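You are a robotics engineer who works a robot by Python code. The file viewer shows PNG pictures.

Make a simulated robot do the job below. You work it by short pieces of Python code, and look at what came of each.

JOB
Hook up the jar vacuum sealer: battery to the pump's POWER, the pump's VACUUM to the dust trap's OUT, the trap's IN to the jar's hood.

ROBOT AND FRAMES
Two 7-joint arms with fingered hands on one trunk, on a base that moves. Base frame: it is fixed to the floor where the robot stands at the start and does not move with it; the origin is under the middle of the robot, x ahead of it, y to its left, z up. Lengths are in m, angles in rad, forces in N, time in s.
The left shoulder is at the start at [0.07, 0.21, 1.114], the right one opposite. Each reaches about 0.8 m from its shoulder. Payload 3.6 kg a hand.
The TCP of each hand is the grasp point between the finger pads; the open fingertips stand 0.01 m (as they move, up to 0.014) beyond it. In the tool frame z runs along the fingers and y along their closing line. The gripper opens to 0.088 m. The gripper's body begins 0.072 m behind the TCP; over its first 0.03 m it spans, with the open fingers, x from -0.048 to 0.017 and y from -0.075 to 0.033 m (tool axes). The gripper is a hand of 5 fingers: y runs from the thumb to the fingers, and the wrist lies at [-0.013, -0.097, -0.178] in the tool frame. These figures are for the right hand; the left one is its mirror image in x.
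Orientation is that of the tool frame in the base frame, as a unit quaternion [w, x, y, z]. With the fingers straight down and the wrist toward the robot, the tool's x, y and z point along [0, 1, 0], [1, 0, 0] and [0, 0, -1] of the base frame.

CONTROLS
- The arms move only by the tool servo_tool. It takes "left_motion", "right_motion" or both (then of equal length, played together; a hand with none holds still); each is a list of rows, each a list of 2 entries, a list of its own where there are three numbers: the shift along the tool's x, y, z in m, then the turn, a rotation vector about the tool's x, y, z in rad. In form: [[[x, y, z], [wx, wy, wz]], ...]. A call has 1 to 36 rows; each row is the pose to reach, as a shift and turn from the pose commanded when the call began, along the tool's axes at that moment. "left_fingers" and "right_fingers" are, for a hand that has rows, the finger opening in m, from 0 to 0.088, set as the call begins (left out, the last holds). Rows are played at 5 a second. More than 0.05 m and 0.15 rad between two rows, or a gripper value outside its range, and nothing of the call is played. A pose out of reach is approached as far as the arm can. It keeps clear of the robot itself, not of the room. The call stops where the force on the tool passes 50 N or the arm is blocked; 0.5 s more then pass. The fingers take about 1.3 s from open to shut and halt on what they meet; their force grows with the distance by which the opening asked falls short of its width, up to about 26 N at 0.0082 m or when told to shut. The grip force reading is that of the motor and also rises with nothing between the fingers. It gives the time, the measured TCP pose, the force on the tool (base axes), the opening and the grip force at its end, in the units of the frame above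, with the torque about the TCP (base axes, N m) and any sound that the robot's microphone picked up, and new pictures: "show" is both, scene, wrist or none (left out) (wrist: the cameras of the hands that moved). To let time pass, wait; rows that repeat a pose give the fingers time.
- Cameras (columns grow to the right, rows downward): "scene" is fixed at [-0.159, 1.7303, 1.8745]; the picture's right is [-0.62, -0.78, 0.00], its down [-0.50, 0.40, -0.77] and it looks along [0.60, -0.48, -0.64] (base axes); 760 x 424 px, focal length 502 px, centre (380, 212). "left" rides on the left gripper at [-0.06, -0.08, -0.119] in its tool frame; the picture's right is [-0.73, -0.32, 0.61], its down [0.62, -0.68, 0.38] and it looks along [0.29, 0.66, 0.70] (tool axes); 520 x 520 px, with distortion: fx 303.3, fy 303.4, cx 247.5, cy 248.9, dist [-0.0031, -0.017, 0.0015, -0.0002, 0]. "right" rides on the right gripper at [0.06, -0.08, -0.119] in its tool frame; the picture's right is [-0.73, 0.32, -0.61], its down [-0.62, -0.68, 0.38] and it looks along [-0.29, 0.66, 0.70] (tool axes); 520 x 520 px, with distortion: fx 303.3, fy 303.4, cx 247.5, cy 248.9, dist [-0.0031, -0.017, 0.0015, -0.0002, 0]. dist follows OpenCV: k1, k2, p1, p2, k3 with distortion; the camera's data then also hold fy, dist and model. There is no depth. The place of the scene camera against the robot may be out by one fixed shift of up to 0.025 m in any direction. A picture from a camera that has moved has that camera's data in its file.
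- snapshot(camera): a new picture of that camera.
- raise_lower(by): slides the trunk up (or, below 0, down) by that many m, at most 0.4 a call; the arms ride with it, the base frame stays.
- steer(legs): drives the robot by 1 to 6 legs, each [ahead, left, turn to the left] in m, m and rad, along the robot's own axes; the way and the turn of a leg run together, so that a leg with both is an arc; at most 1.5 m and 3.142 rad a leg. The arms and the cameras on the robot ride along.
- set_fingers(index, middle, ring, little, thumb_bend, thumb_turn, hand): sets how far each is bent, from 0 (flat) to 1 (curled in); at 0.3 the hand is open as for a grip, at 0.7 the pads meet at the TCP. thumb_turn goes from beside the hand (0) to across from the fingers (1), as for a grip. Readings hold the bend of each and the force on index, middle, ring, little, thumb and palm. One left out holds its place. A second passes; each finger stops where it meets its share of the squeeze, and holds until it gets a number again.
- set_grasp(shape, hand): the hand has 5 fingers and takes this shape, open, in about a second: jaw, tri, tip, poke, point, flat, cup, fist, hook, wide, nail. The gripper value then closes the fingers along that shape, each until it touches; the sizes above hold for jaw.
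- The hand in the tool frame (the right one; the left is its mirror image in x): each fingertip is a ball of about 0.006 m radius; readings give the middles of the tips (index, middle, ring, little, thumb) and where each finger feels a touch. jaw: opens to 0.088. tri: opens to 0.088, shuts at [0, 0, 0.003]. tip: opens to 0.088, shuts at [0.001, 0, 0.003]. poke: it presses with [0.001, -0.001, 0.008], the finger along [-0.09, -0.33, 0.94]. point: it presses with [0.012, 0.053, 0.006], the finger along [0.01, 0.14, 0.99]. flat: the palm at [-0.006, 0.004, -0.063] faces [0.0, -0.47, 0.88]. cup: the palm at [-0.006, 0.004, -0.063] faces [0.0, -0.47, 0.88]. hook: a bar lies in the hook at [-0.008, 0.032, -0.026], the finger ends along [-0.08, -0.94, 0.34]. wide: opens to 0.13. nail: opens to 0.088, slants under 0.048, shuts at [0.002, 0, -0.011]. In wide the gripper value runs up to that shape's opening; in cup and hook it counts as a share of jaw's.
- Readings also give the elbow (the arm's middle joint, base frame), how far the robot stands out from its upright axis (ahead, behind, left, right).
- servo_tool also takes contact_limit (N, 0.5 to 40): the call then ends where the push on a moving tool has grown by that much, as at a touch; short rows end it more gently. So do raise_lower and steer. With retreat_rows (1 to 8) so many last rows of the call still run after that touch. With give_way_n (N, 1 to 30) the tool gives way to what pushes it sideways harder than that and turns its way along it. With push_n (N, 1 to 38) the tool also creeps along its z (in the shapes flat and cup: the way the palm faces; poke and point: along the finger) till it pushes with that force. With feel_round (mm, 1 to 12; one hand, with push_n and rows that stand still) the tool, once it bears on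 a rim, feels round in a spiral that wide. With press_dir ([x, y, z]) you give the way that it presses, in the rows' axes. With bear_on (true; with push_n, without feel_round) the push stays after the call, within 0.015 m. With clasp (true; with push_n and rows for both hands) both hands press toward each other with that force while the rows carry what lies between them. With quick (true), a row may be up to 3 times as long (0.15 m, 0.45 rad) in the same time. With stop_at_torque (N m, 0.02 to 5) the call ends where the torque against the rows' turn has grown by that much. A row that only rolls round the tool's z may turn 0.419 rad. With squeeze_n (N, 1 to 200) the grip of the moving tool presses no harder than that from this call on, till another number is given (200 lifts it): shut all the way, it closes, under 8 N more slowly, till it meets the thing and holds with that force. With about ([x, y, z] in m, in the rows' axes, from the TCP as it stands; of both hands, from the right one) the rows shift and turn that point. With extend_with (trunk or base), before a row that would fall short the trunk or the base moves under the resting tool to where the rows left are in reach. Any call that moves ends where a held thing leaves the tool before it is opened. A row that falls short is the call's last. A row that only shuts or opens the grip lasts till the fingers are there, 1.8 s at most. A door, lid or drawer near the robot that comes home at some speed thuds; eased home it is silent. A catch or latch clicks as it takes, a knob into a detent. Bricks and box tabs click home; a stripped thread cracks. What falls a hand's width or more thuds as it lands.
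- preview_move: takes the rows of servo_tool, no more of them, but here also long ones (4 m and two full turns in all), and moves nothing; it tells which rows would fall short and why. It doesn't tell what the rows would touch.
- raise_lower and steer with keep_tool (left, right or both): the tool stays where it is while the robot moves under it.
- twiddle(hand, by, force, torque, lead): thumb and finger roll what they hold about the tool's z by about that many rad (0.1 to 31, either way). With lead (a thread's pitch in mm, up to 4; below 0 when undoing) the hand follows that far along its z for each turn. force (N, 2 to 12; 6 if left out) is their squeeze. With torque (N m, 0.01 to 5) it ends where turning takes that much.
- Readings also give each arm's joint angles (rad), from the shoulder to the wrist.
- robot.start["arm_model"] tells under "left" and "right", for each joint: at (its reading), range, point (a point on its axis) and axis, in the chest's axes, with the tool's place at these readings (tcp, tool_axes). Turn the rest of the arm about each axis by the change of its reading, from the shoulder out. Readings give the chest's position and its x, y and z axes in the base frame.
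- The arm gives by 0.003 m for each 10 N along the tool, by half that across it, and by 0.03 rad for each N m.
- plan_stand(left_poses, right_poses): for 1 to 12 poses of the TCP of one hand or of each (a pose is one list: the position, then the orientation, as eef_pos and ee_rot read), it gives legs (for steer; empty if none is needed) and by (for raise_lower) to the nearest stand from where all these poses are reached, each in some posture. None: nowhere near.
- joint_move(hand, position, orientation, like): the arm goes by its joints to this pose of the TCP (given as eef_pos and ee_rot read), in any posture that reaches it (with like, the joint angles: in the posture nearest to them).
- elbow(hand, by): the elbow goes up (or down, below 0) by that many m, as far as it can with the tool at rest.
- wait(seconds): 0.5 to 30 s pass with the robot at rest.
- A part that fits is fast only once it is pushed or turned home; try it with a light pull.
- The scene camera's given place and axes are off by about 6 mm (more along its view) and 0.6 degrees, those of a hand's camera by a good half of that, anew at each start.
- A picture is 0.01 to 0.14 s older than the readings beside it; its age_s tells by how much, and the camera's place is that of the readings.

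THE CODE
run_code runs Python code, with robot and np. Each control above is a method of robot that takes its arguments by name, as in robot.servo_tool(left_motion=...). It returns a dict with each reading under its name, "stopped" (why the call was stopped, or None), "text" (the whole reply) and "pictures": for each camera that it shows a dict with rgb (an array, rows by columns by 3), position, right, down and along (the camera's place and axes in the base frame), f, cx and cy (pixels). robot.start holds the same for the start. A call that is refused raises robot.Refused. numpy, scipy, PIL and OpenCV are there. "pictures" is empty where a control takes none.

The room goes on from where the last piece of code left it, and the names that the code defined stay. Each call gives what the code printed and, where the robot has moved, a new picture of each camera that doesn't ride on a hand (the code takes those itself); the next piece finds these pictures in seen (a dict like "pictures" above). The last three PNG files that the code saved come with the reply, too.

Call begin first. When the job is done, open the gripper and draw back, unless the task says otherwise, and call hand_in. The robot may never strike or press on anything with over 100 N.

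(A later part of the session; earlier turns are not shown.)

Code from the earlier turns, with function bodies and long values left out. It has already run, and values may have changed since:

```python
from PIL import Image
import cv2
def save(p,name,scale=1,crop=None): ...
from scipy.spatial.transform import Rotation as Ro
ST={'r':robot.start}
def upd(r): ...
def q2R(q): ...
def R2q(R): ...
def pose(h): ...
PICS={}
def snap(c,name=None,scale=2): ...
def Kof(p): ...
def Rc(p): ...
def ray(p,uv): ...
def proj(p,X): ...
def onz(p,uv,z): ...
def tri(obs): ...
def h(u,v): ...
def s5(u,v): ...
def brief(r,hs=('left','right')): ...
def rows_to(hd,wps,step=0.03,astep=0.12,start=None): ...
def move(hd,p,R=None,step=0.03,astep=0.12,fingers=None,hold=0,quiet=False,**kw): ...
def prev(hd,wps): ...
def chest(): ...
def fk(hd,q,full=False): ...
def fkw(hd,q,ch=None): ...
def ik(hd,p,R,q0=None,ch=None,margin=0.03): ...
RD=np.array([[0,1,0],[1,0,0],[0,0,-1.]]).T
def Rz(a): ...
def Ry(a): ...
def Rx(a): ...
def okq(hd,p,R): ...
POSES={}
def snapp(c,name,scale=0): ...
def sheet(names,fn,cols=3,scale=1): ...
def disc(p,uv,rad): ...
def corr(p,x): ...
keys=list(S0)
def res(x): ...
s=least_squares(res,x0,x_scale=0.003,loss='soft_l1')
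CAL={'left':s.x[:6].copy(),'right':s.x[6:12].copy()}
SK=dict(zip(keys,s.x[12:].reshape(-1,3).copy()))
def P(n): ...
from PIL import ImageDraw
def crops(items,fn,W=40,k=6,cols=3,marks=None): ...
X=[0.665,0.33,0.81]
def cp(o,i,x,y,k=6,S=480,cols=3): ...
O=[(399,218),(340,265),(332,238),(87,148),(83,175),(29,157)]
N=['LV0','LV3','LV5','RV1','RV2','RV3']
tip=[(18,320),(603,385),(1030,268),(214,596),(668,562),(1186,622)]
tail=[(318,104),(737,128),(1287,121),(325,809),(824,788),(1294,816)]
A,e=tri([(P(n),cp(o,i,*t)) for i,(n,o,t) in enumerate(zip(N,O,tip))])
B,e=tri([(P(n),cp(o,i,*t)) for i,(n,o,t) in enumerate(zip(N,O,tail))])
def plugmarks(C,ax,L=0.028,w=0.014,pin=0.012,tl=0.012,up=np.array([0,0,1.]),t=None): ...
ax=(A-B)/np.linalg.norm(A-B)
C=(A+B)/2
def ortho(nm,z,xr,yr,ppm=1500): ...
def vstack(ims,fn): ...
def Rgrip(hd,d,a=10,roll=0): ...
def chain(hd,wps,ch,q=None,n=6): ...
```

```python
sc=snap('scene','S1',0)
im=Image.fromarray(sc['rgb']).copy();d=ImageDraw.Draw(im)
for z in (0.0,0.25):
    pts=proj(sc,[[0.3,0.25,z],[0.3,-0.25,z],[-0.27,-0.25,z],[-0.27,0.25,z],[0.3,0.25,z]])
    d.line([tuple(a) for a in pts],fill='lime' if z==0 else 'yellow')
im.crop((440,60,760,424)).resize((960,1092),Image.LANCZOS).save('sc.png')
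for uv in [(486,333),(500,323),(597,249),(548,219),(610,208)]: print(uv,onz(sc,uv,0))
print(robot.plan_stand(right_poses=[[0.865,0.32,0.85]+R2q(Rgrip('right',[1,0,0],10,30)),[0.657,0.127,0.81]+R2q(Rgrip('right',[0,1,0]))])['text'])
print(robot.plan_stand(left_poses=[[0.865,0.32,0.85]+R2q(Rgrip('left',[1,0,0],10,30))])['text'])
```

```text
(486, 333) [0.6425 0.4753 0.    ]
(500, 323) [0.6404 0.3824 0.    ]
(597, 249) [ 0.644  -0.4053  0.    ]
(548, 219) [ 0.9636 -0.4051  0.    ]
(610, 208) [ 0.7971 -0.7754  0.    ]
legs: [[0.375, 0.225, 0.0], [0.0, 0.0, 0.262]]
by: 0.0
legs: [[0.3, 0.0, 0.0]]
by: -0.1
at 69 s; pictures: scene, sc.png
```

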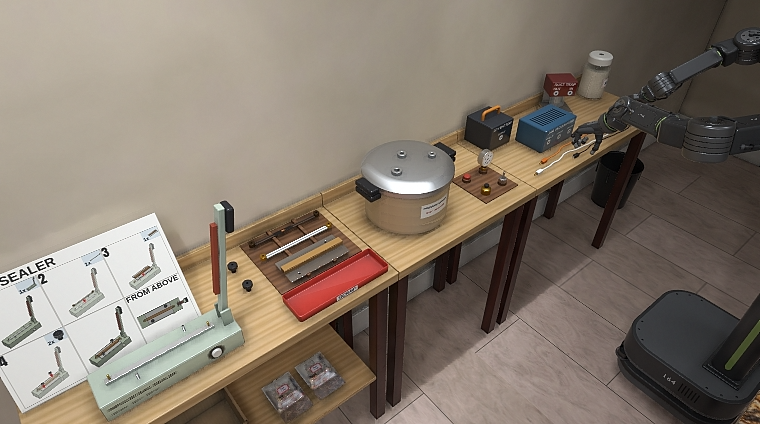

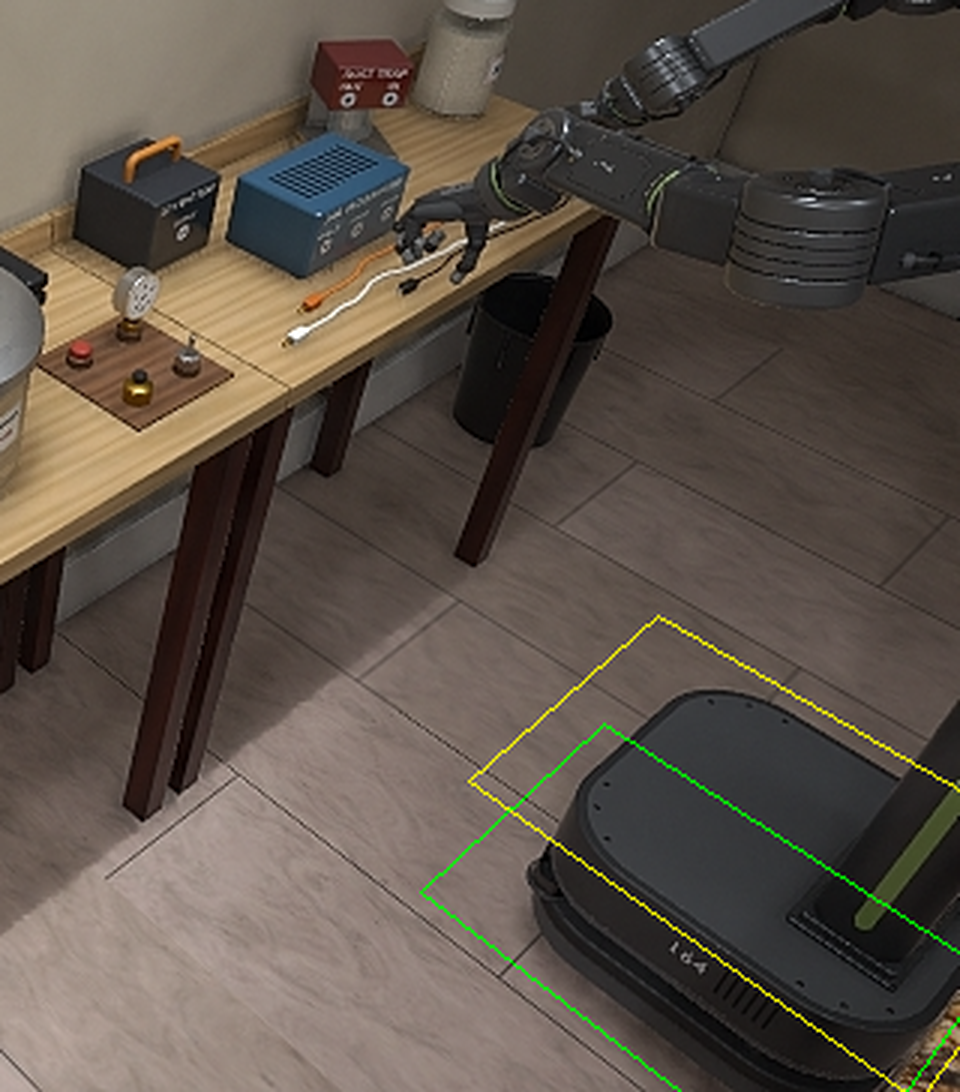

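```python
r=move('right',[0.44,-0.22,0.98],Rgrip('right',[0,1,0]))
r=move('left',[0.40,0.15,1.02],Rz(-20)@RD)
r=upd(robot.raise_lower(by=0.04))
r=upd(robot.steer(legs=[[0.2,0.33,0]]));brief(r);print(r['robot x, y, heading'],r['chest position'],r['right_joint angles'],r['left_joint angles'])
```

```text
t=71.3 stopped=None
 right pos [0.4395, -0.2188, 0.9778] F [0.2, -0.1, -0.3] M [0.01, -0.01, -0.02] w 0.0390 g 0.0 ff [0.0, 0.1, 0.1, 0.0, 0.0, 0.0]
t=73.8 stopped=None
 left pos [0.403, 0.1475, 1.0185] F [0.1, -0.5, 0.3] M [0.01, 0.0, -0.02] w 0.0400 g 0.1 ff [0.0, 0.0, 0.1, 0.0, 0.0, 0.1]
t=77.1 stopped=None
 left pos [0.5984, 0.4725, 1.058] F [-0.1, 0.0, -0.1] M [0.01, 0.04, -0.01] w 0.0400 g 0.0 ff [0.0, 0.0, 0.0, 0.1, 0.0, 0.1]
 right pos [0.6369, 0.1063, 1.0181] F [0.1, -0.3, 0.9] M [0.0, -0.02, 0.02] w 0.0390 g 0.1 ff [0.1, 0.0, 0.0, 0.0, 0.0, 0.1]
[0.1948, 0.3204, 0.008] [0.2011, 0.3216, 1.2718] [1.785, 1.265, -2.128, 2.351, -2.421, 0.922, -1.681] [1.894, 1.052, -2.073, 2.499, 0.838, -1.072, 1.325]
at 77 s; pictures: scene
```

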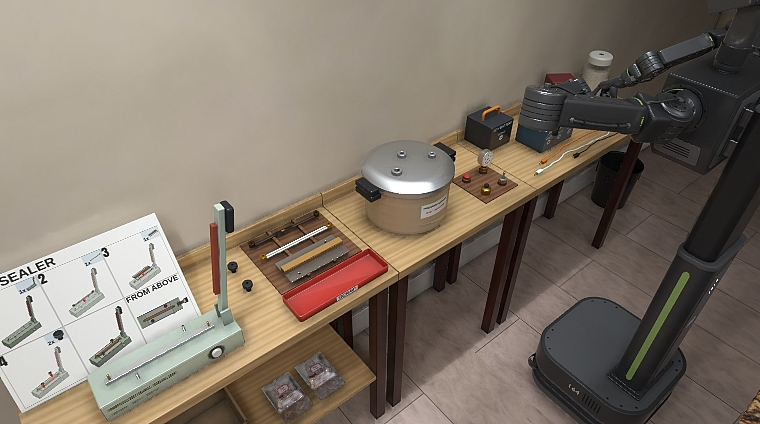

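```python
def camlook(hd,cpos,target,up=None,roll=0):
    # tool pose such that the camera at cpos has target at a free part of the picture
    sg=1 if hd=='left' else -1
    ct=np.array([-0.06*sg,-0.08,-0.119]);al=np.array([0.29*sg,0.66,0.70]);rt=np.array([-0.73,-0.32*sg,0.61*sg]);dn=np.array([0.62*sg,-0.68,0.38])
    v=al+0.35*sg*rt-0.25*dn;v/=np.linalg.norm(v)
    w=np.array(target,float)-cpos;w/=np.linalg.norm(w)
    R0=RD
    Rm=Ro.align_vectors([w],[R0@v])[0].as_matrix()@R0
    Rm=Ro.from_rotvec(w*np.radians(roll)).as_matrix()@Rm
    return np.array(cpos)-Rm@ct,Rm
Cb=np.array([0.6572,0.130,0.8079]);axb=np.array([-0.0185,1,0])
Rp=Rgrip('right',axb,10)
r=move('right',Cb+[0,0,0.06],Rp,fingers=0.028)
pl,Rl=camlook('left',np.array([0.53,0.33,0.97]),[0.69,0.16,0.83]);print(pl,Rl,okq('left',pl,Rl))
print(prev('left',[(pl,Rl)]))
```

```text
t=79.0 stopped=None
 right pos [0.655, 0.1295, 0.8678] F [0.2, -0.2, 0.0] M [0.01, 0.0, 0.0] w 0.0275 g 0.0 ff [0.0, 0.0, 0.0, 0.0, 0.0, 0.0]
[0.6294 0.3038 0.8534] [[ 0.3674  0.9297  0.0252]
 [ 0.8439 -0.3219 -0.4292]
 [-0.3909  0.179  -0.9029]] (array([ 0.96,  0.6 , -1.8 ,  1.83, -0.07, -0.64,  1.82]), np.float64(0.0), np.float64(0.0))
every row is in reach
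left fingertips at the last pose, as now bent (base frame): [[0.651, 0.289, 0.859], [0.656, 0.3, 0.854], [0.63, 0.344, 0.887], [0.632, 0.354, 0.888], [0.604, 0.312, 0.848]]
at 79 s; pictures: scene
```

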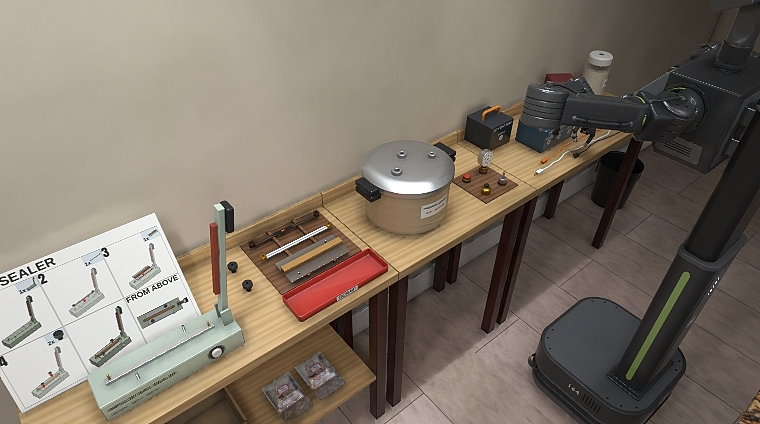

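```python
r=move('left',pl+[0,0.02,0.015],Rl)
CNT=[0]
def look(cams=('left','right'),full=True):
    upd(robot.wait(seconds=0.5));CNT[0]+=1;ns=[]
    for c in cams:
        n=c[0].upper()+'_%d'%CNT[0];snap(c,n,0);POSES[n]=pose(c);ns.append(n)
    if full: sheet(ns,'full.png',cols=len(ns),scale=1.5)
    print(ns);return ns
def tipmarks(hd):
    p,R=pose(hd);T=np.array(ST['r'][hd+'_fingertips'])
    return [((p+R@t)[None],'magenta') for t in T[[0,1,4]]]
ns=look()
PB=dict(L=0.025,w=0.012,pin=0.011,tl=0.011)
crops([(n,Cb+[0,0,0.02]) for n in ns],'c.png',W=70,k=5,cols=2,marks=plugmarks(Cb,axb,**PB)+tipmarks('right')+[(SK[k][None],'red') for k in SK])
for n in ns:
    for k in SK:
        p=P(n);z=(SK[k]-p['position'])@p['along'];uv=proj(p,SK[k]);d=disc(p,uv,0.011*303/z) if z>0.05 else None
        if d: print(n,k,np.round(d[0]-uv,1),z)
```

```text
t=81.4 stopped=None
 left pos [0.6275, 0.3243, 0.8706] F [-0.2, -1.0, 0.3] M [-0.02, -0.02, -0.02] w 0.0400 g 0.0 ff [0.0, 0.0, 0.0, 0.1, 0.1, 0.0]
['L_1', 'R_1']
L_1 exh [ 0.6 -0.1] 0.30795960239287434
L_1 pow [0.4 0. ] 0.2892449653795577
L_1 out [0.1 0.2] 0.4520632510170489
L_1 in [0.1 0.4] 0.4398656090671027
R_1 pow [-0.1  0.2] 0.22518382369465634
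R_1 out [0.2 0.7] 0.3374416800260796
R_1 bat [ 0.  -0.2] 0.28853266401740524
at 82 s; pictures: scene, full.png, c.png
```

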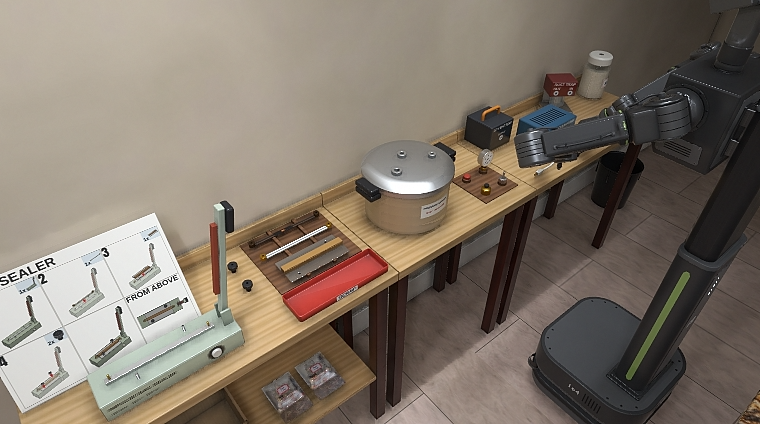

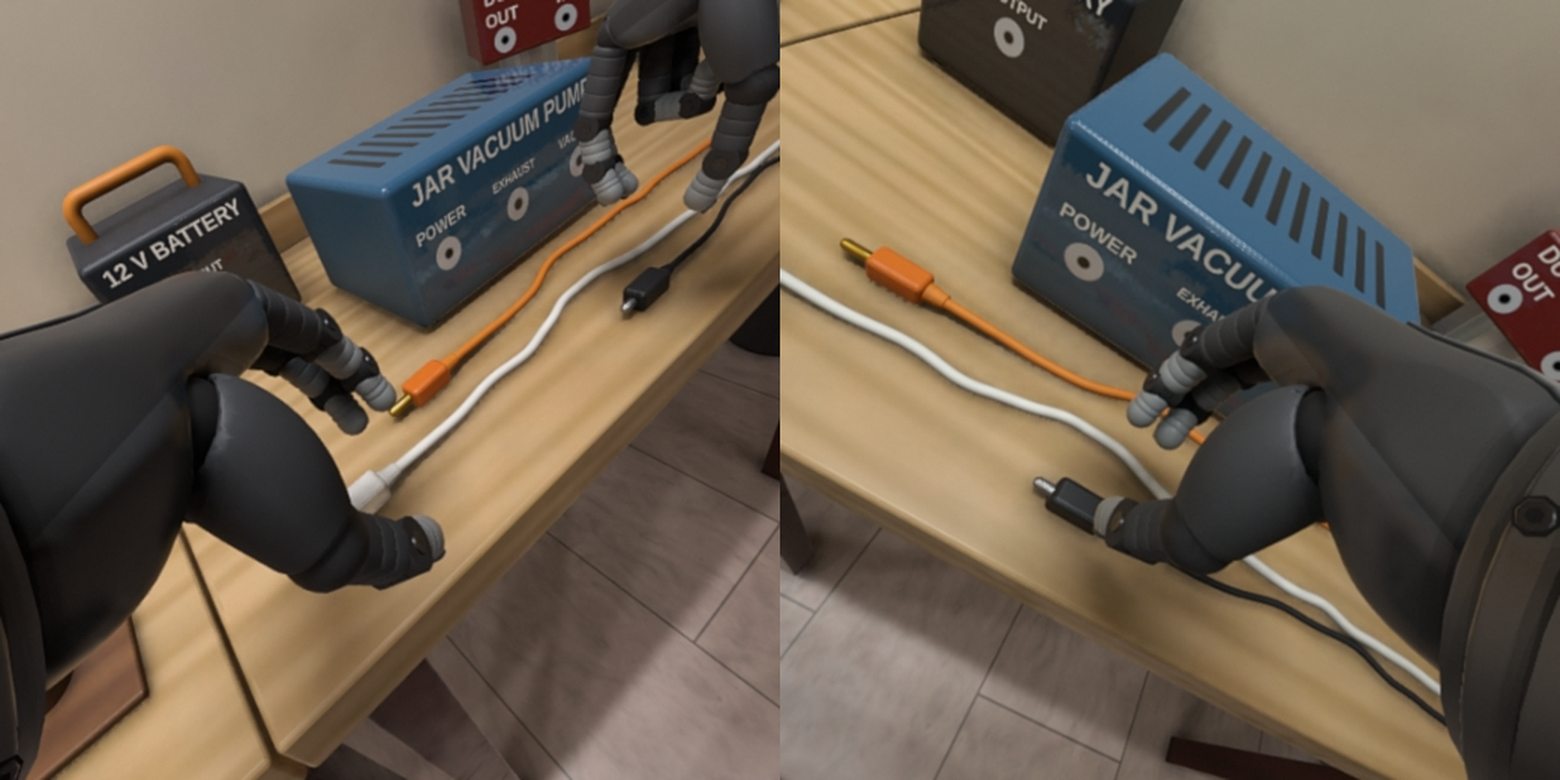

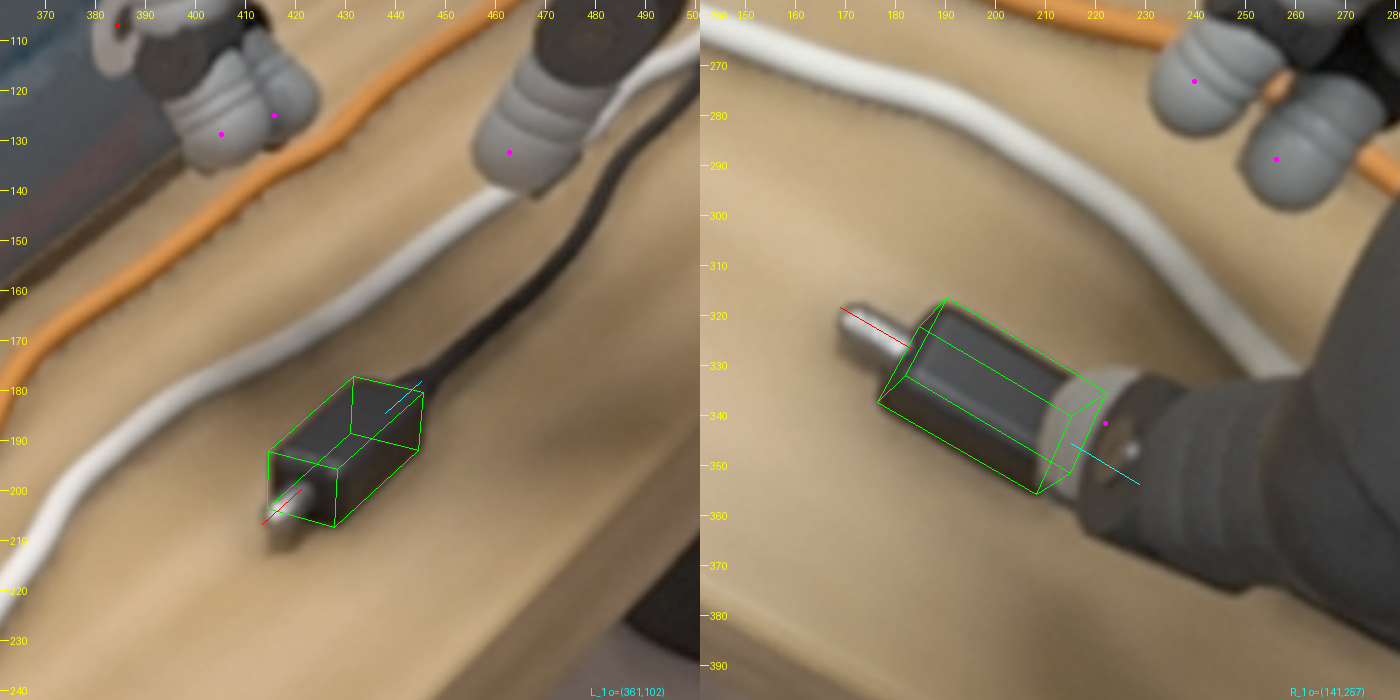

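```python
ZT=0.8018
tg=Cb-axb/np.linalg.norm(axb)*0.0022
r=move('right',[tg[0],tg[1],0.826],Rp,step=0.015,hold=2)
r=move('right',[tg[0],tg[1],0.822],Rp,hold=2)
r=move('right',[tg[0],tg[1],0.810],Rp,step=0.001,contact_limit=2.0)
print(r['text'][:600])
ns=look()
crops([(n,Cb) for n in ns],'c.png',W=70,k=5,cols=2,marks=plugmarks(Cb,axb,**PB)+tipmarks('right'))
p,R=pose('right');print(p+np.array(r['right_fingertips'])@R.T)
```

```text
t=83.8 stopped=None
 right pos [0.658, 0.1283, 0.8274] F [0.1, 0.1, 0.5] M [0.02, 0.03, -0.05] w 0.0275 g 0.0 ff [0.0, 0.0, 0.0, 0.0, 0.0, 0.0]
t=84.5 stopped=None
 right pos [0.6572, 0.1282, 0.8212] F [0.8, -0.1, -0.1] M [-0.01, 0.02, 0.03] w 0.0275 g 0.0 ff [0.0, 0.1, 0.0, 0.0, 0.0, 0.0]
t=87.7 stopped=stopped in row 12 (right hand): the force on the tool changed by as much as was asked; the commanded pose now lies on the row's line, as far along as the tool got
 right pos [0.6576, 0.1262, 0.8119] F [0.4, -0.8, 0.1] M [0.0, 0.01, 0.01] w 0.0275 g 0.2 ff [0.1, 0.3, 0.1, 0.1, 0.0, 0.0]
time_s: 87.7
left_eef_pos: [0.6277, 0.3243, 0.8705]
left_ee_rot: [0.189, 0.805, 0.551, -0.113]
left_force: [-0.7, -0.5, -0.1]
left_moment: [-0.01, -0.02, 0.0]
left_width: 0.04
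left_gripper_force: 0.0
left_shape: tri
left_bend: [0.52, 0.52, 0.95, 0.97, 0.5, 1.0]
left_finger forces: [0.1, 0.0, 0.0, 0.0, 0.0, 0.1]
left_fingertips: [[-0.0069, 0.0262, 0.0037], [0.0071, 0.0264, 0.003], [0.0208, -0.0064, -0.0461], [0.0301, -0.0068, -0.0519], [0.0008, -0.0272, 0.0019]]
left_joint angles: [1.073, 0.67, -1.901, 1.932, -0.08, -0.656, 1.902]
left_elbow: [0.4853, 0.6986, 1.1414]
right_eef_pos: [0.6576, 0.1
['L_2', 'R_2']
[[0.6773 0.134  0.8106]
 [0.677  0.1207 0.8073]
 [0.6523 0.0974 0.855 ]
 [0.6519 0.0864 0.8581]
 [0.6383 0.1266 0.809 ]]
at 88 s; pictures: scene, full.png, c.png
```

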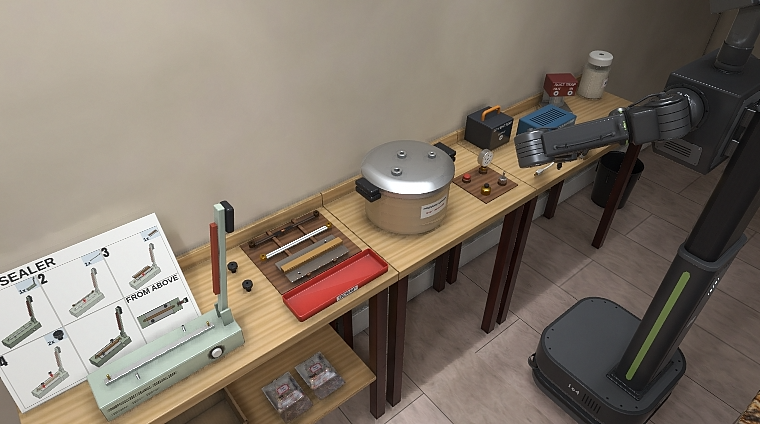

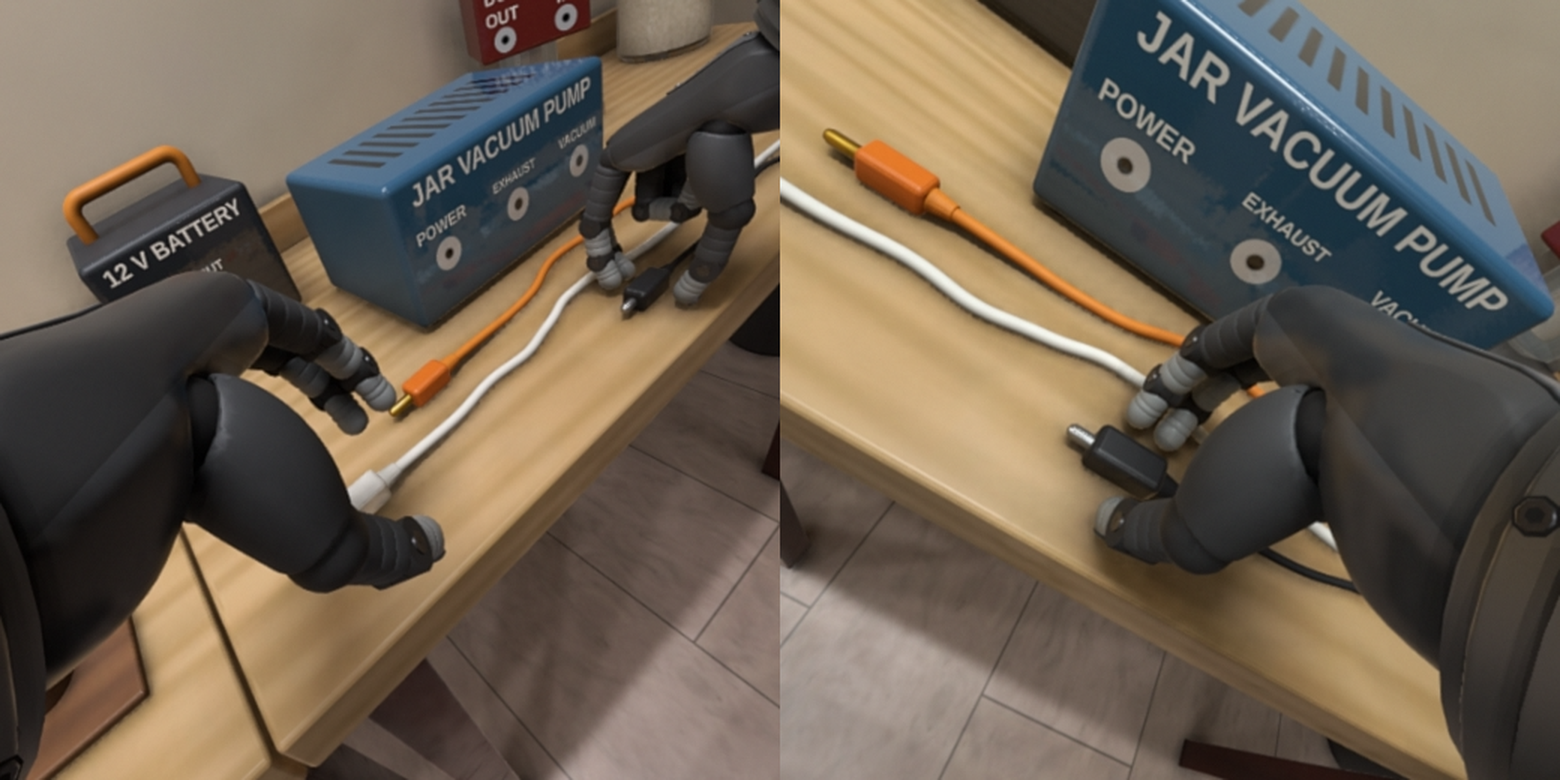

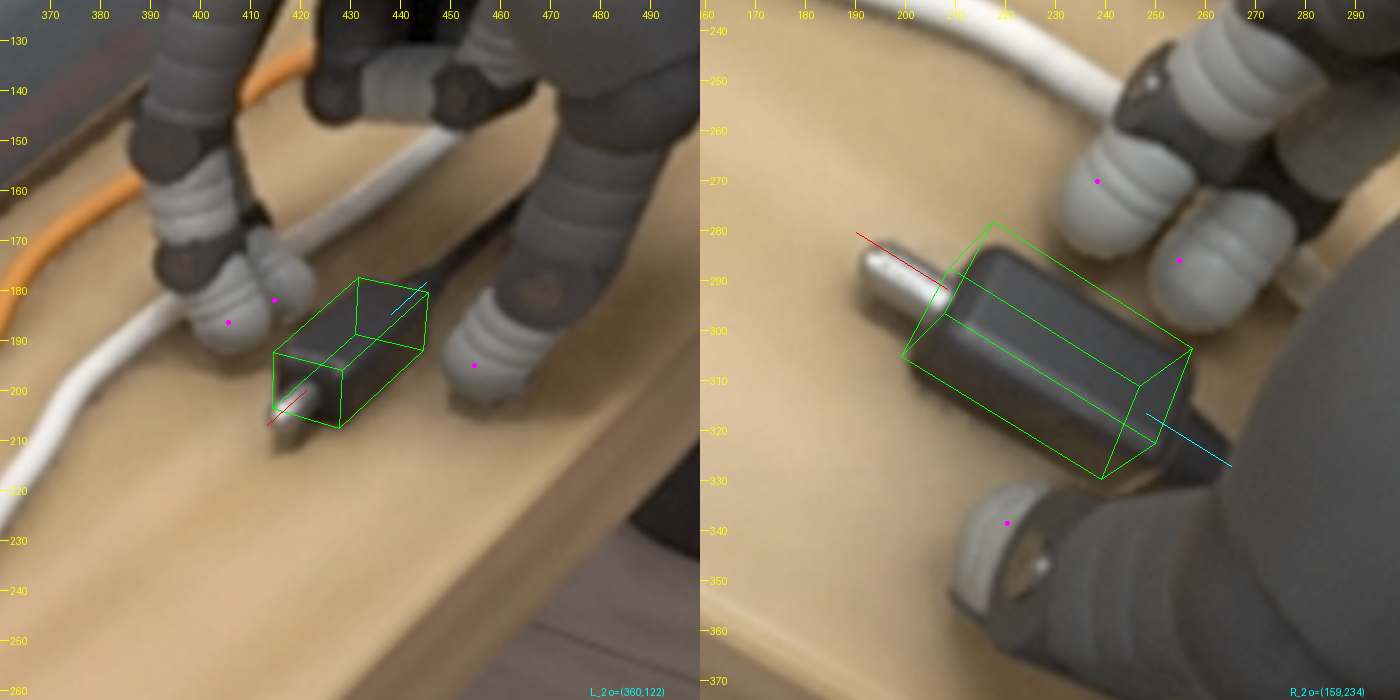

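```python
def still(hd,n=3,fingers=None,quiet=False,**kw):
    a={hd+'_motion':[[[0,0,0],[0,0,0]]]*n}
    if fingers is not None: a[hd+'_fingers']=fingers
    r=upd(robot.servo_tool(**a,**kw))
    if not quiet: brief(r,(hd,))
    return r
def rel(hd,d,**kw):
    p,R=pose(hd);return move(hd,p+np.array(d),R,**kw)
r=still('right',6,fingers=0.0,squeeze_n=18)
print(r['right_fingertips'])
r=rel('right',[0,0,0.03],step=0.008,hold=1)
print(r['right_fingertips'])
ns=look()
p,R=pose('right');a=np.radians(10);pin_t=np.array([np.cos(a),0,np.sin(a)])
Ct=np.array([0.0025,0,0.0048])
crops([(n,p) for n in ns],'c.png',W=50,k=7,cols=2,marks=plugmarks(p+R@Ct,R@pin_t,**PB)+tipmarks('right'))
```

```text
t=90.5 stopped=None
 right pos [0.6577, 0.1262, 0.8118] F [-0.8, -0.2, 0.5] M [-0.01, -0.01, 0.03] w 0.0089 g 17.7 ff [8.7, 7.5, 0.0, 0.0, 16.5, 0.0]
[[0.0063, 0.0104, 0.0029], [-0.0077, 0.0107, 0.0036], [-0.0203, -0.006, -0.0538], [-0.0309, -0.005, -0.0587], [0.0005, -0.0107, 0.0023]]
t=91.9 stopped=None
 right pos [0.6573, 0.1259, 0.8415] F [0.4, -0.8, 0.6] M [-0.02, 0.0, 0.04] w 0.0089 g 17.7 ff [8.5, 7.4, 0.1, 0.0, 16.0, 0.0]
[[0.0063, 0.0104, 0.0029], [-0.0077, 0.0107, 0.0036], [-0.0216, -0.0045, -0.055], [-0.0309, -0.005, -0.0587], [0.0005, -0.0107, 0.0023]]
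['L_3', 'R_3']
at 92 s; pictures: scene, full.png, c.png
```

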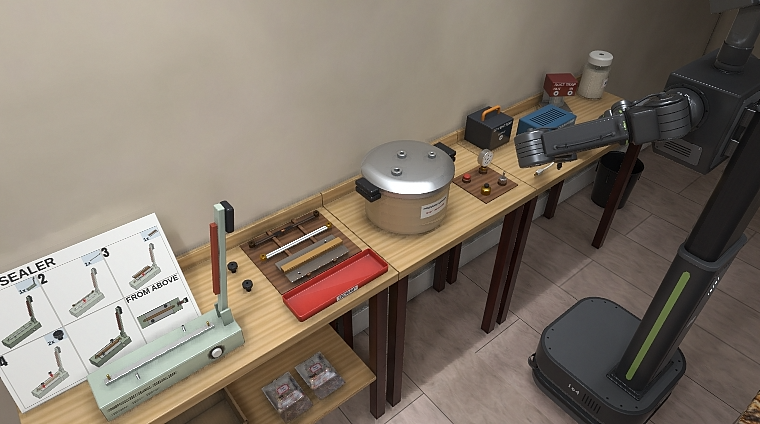

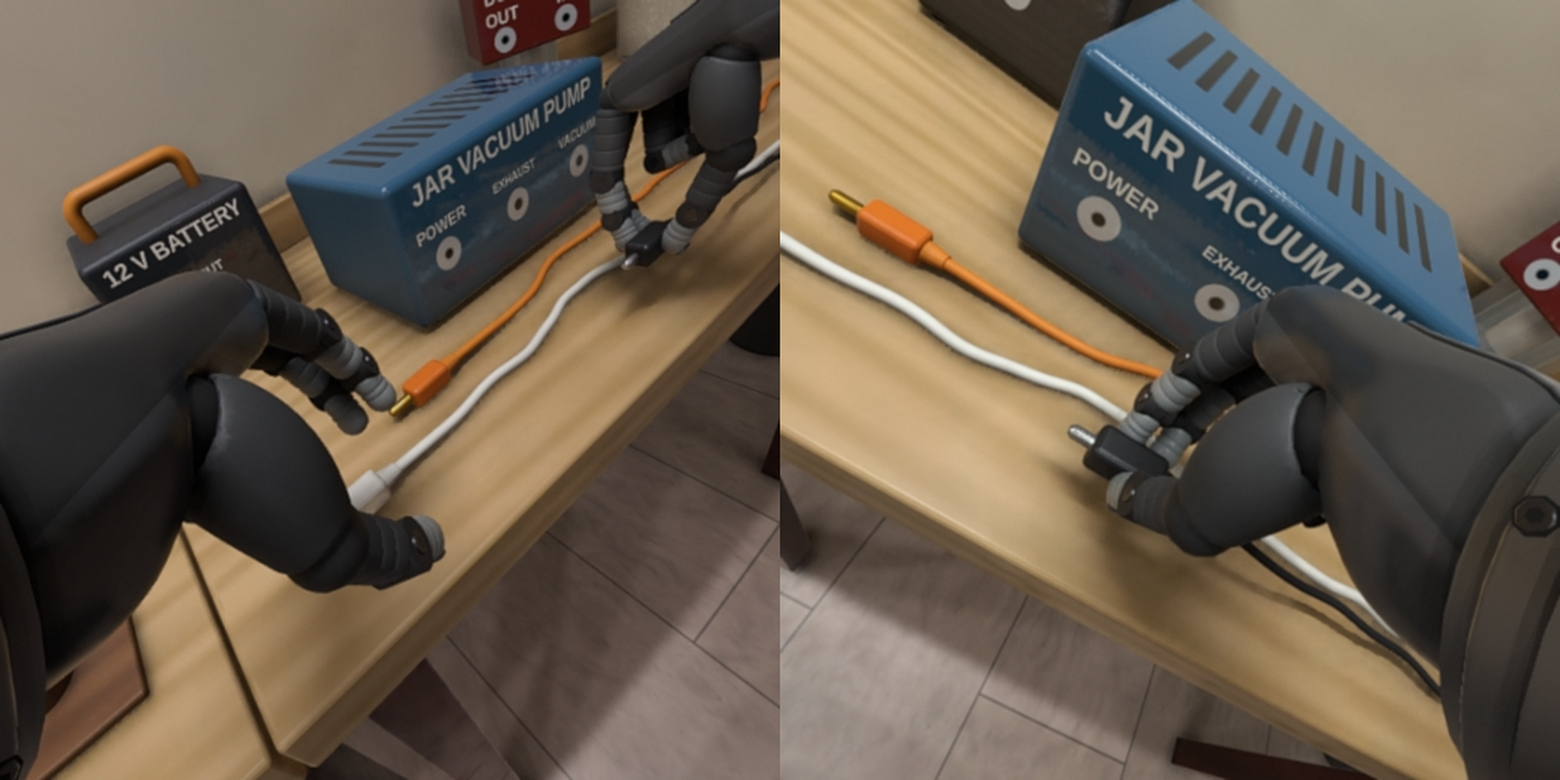

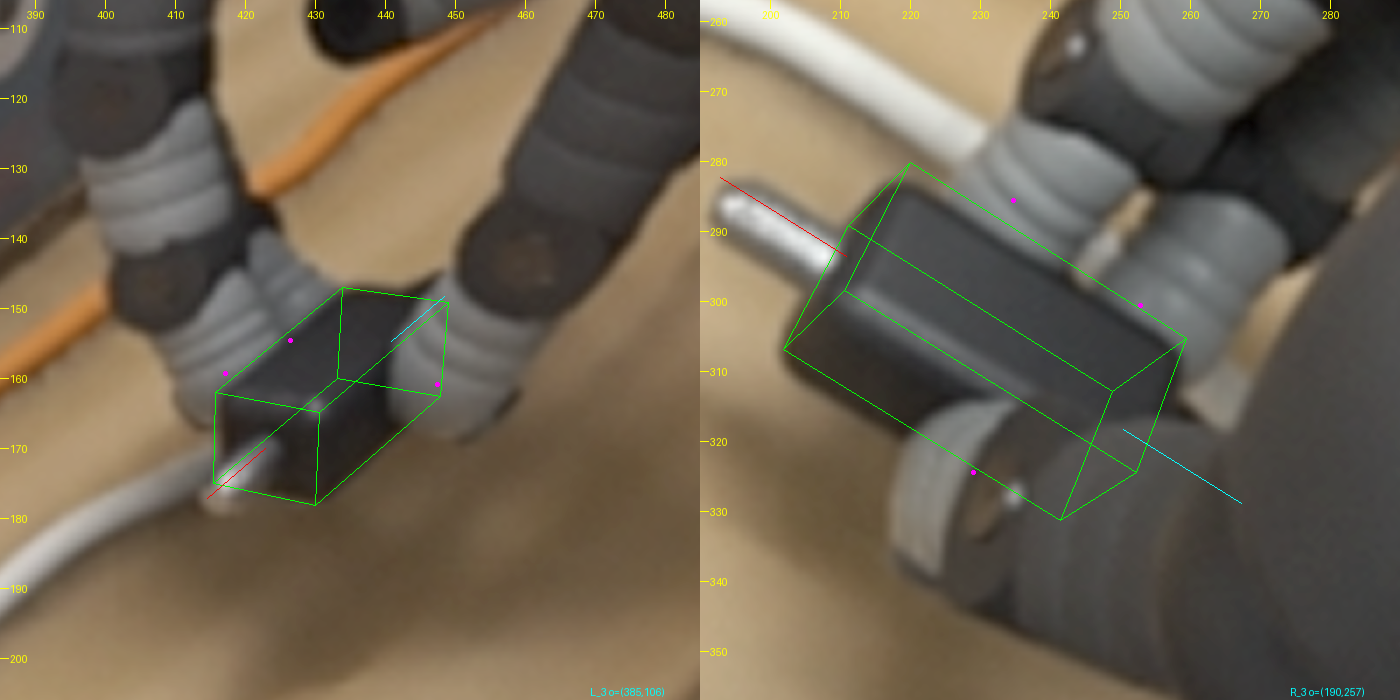

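```python
dP=np.array([1,0.0288,0]);dP/=np.linalg.norm(dP)
tip_t=Ct+pin_t*0.0235
Ri=Rgrip('right',dP,10,25)
pre=SK['pow']-dP*0.025-Ri@tip_t
print(pre,prev('right',[(pre+[-0.01,0,0.01],Ri),(pre+dP*0.04,Ri)]))
r=move('right',pre+[-0.01,0,0.01],Ri,astep=0.08,hold=1)
r=move('right',pre,Ri,step=0.01,hold=2)
print(r['right_joint angles'],r['right_fingertips'])
ns=look()
def held(hd,Ct,pin_t,PB):
    p,R=pose(hd);return plugmarks(p+R@Ct,R@pin_t,up=-R[:,2],**PB)
def axmarks(k,d,L=0.03): return [(np.array([SK[k],SK[k]-d*L]),'yellow')]
crops([(n,SK['pow']-dP*0.025) for n in ns],'c.png',W=70,k=5,cols=2,marks=held('right',Ct,pin_t,PB)+axmarks('pow',dP))
```

```text
[0.6963 0.1885 0.8503] every row is in reach
right fingertips at the last pose, as now bent (base frame): [[0.745, 0.181, 0.845], [0.73, 0.182, 0.842], [0.707, 0.171, 0.898], [0.697, 0.171, 0.9], [0.737, 0.2, 0.853]]
t=97.3 stopped=None
 right pos [0.6869, 0.1885, 0.8613] F [-0.2, 0.8, -0.2] M [-0.01, 0.0, -0.03] w 0.0090 g 18.2 ff [9.8, 7.4, 0.0, 0.0, 16.9, 0.0]
t=98.3 stopped=None
 right pos [0.6957, 0.1885, 0.8486] F [0.1, 0.5, -0.5] M [-0.01, 0.0, 0.0] w 0.0089 g 18.0 ff [9.8, 7.4, 0.1, 0.0, 17.0, 0.0]
[1.25, 0.562, -1.857, 1.632, -2.124, 1.299, -0.243] [[0.0063, 0.0104, 0.0029], [-0.0077, 0.0107, 0.0036], [-0.0216, -0.0045, -0.055], [-0.0309, -0.005, -0.0587], [0.0005, -0.0107, 0.0023]]
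['L_4', 'R_4']
at 99 s; pictures: scene, full.png, c.png
```

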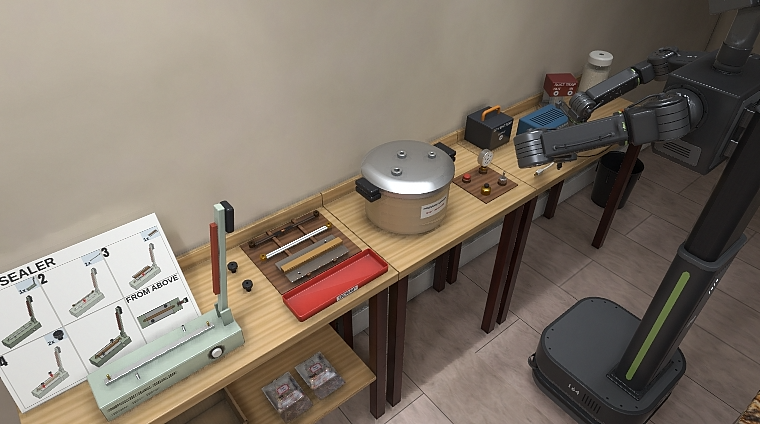

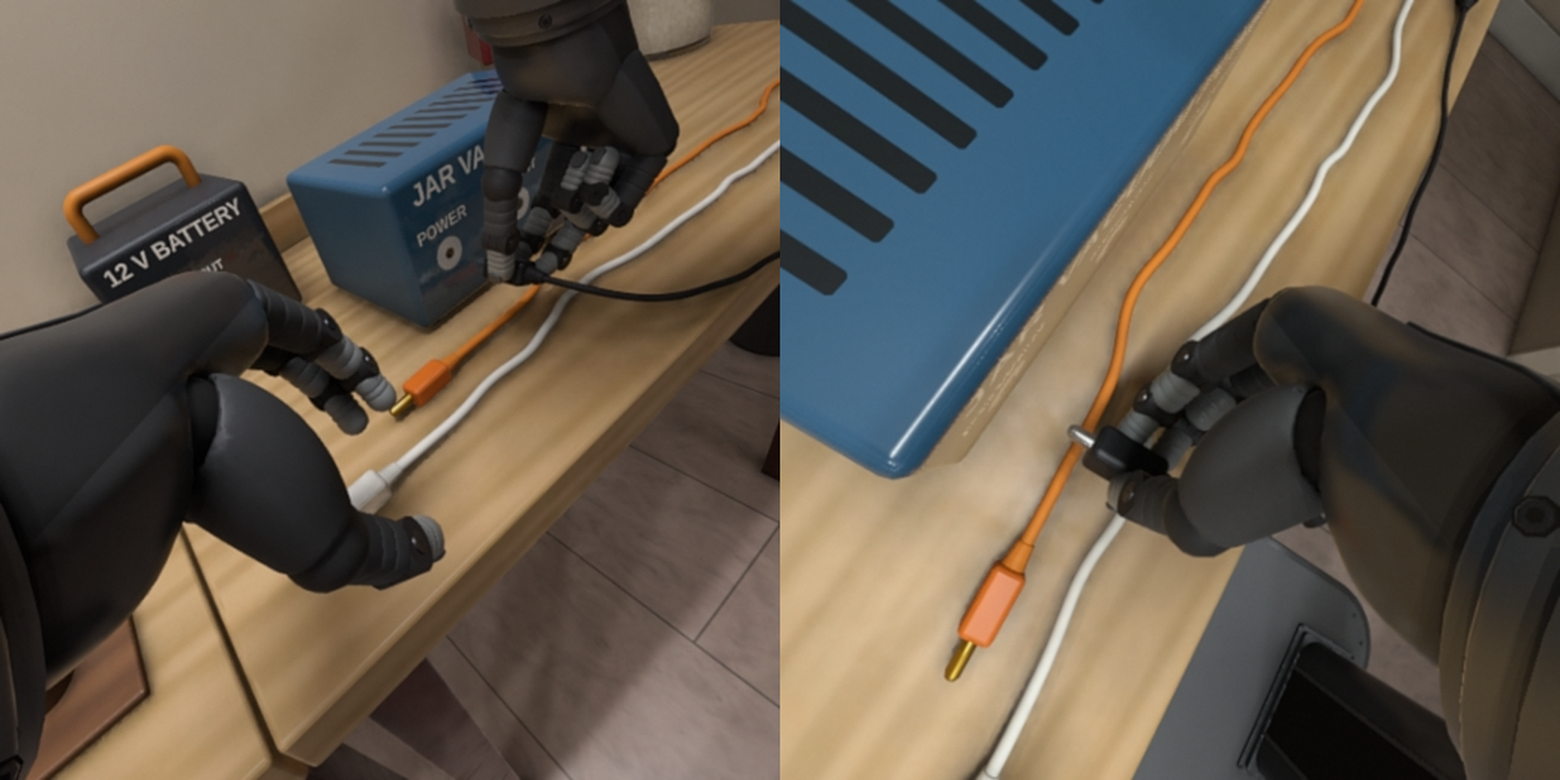

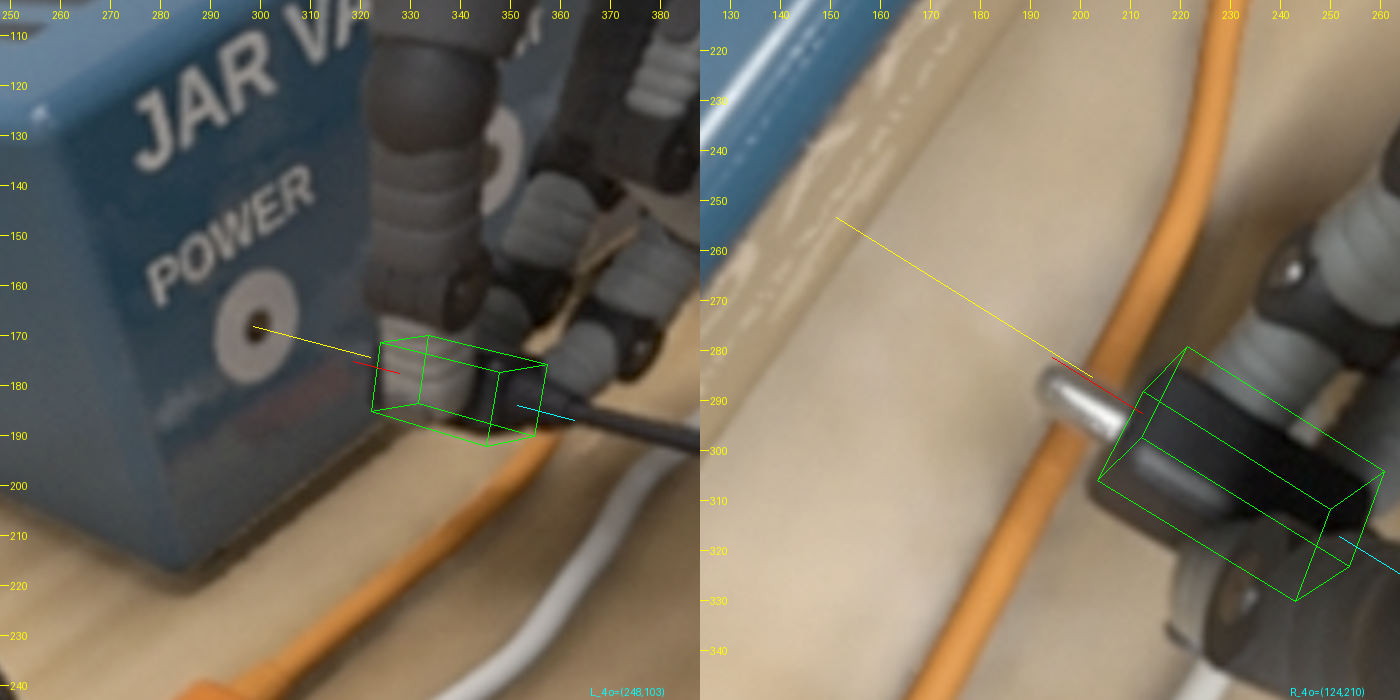

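```python
def tippos(hd): 
    p,R=pose(hd);return p+R@HELD[hd]
HELD={'right':tip_t}
def tipto(hd,X,R,**kw): return move(hd,np.array(X)-R@HELD[hd],R,**kw)
def rep(hd,k,d):
    e=tippos(hd)-SK[k];dep=e@d;print('  depth %.4f lateral'%dep,e-dep*d,'axis',pose(hd)[1]@PIN[hd],'meanF',ST['r'].get(hd+'_mean force'))
PIN={'right':pin_t}
tipto('right',SK['pow']-dP*0.006,Ri,step=0.005,hold=3);rep('right','pow',dP)
tipto('right',SK['pow']-dP*0.004,Ri,step=0.005,hold=3);rep('right','pow',dP)
ns=look(full=False)
crops([(n,SK['pow']-dP*0.015) for n in ns],'c0.png',W=50,k=7,cols=2,marks=held('right',Ct,pin_t,PB)+axmarks('pow',dP))
r=rel('right',dP*0.012,step=0.001,contact_limit=4,hold=2);rep('right','pow',dP)
ns=look()
crops([(n,SK['pow']-dP*0.015) for n in ns],'c.png',W=50,k=7,cols=2,marks=held('right',Ct,pin_t,PB)+axmarks('pow',dP))
```

```text
t=100.6 stopped=None
 right pos [0.7166, 0.1886, 0.8511] F [0.0, -1.0, -0.3] M [0.0, 0.0, 0.0] w 0.0089 g 18.1 ff [9.8, 7.5, 0.0, 0.0, 17.0, 0.0]
  depth -0.0048 lateral [ 0.     -0.0004  0.0008] axis [0.9995 0.0303 0.0003] meanF [0.11, 0.33, -0.09]
t=101.5 stopped=None
 right pos [0.7169, 0.1887, 0.8508] F [1.1, 0.2, -0.2] M [0.0, 0.03, 0.01] w 0.0081 g 18.6 ff [9.3, 7.5, 0.0, 0.0, 16.7, 0.0]
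  depth -0.0045 lateral [ 0.     -0.0003  0.0005] axis [0.9995 0.0302 0.0002] meanF [-0.02, -0.15, 0.06]
['L_5', 'R_5']
t=104.1 stopped=stopped in row 8 (right hand): the force on the tool changed by as much as was asked; the commanded pose now lies on the row's line, as far along as the tool got
 right pos [0.7206, 0.1894, 0.8503] F [-3.1, -1.2, -0.5] M [-0.01, -0.02, 0.0] w 0.0080 g 18.0 ff [10.8, 7.1, 0.1, 0.0, 17.5, 0.1]
  depth -0.0007 lateral [-0.      0.0003 -0.0001] axis [ 0.9995  0.0308 -0.0016] meanF None
['L_6', 'R_6']
at 105 s; pictures: scene, c0.png, full.png, c.png
```

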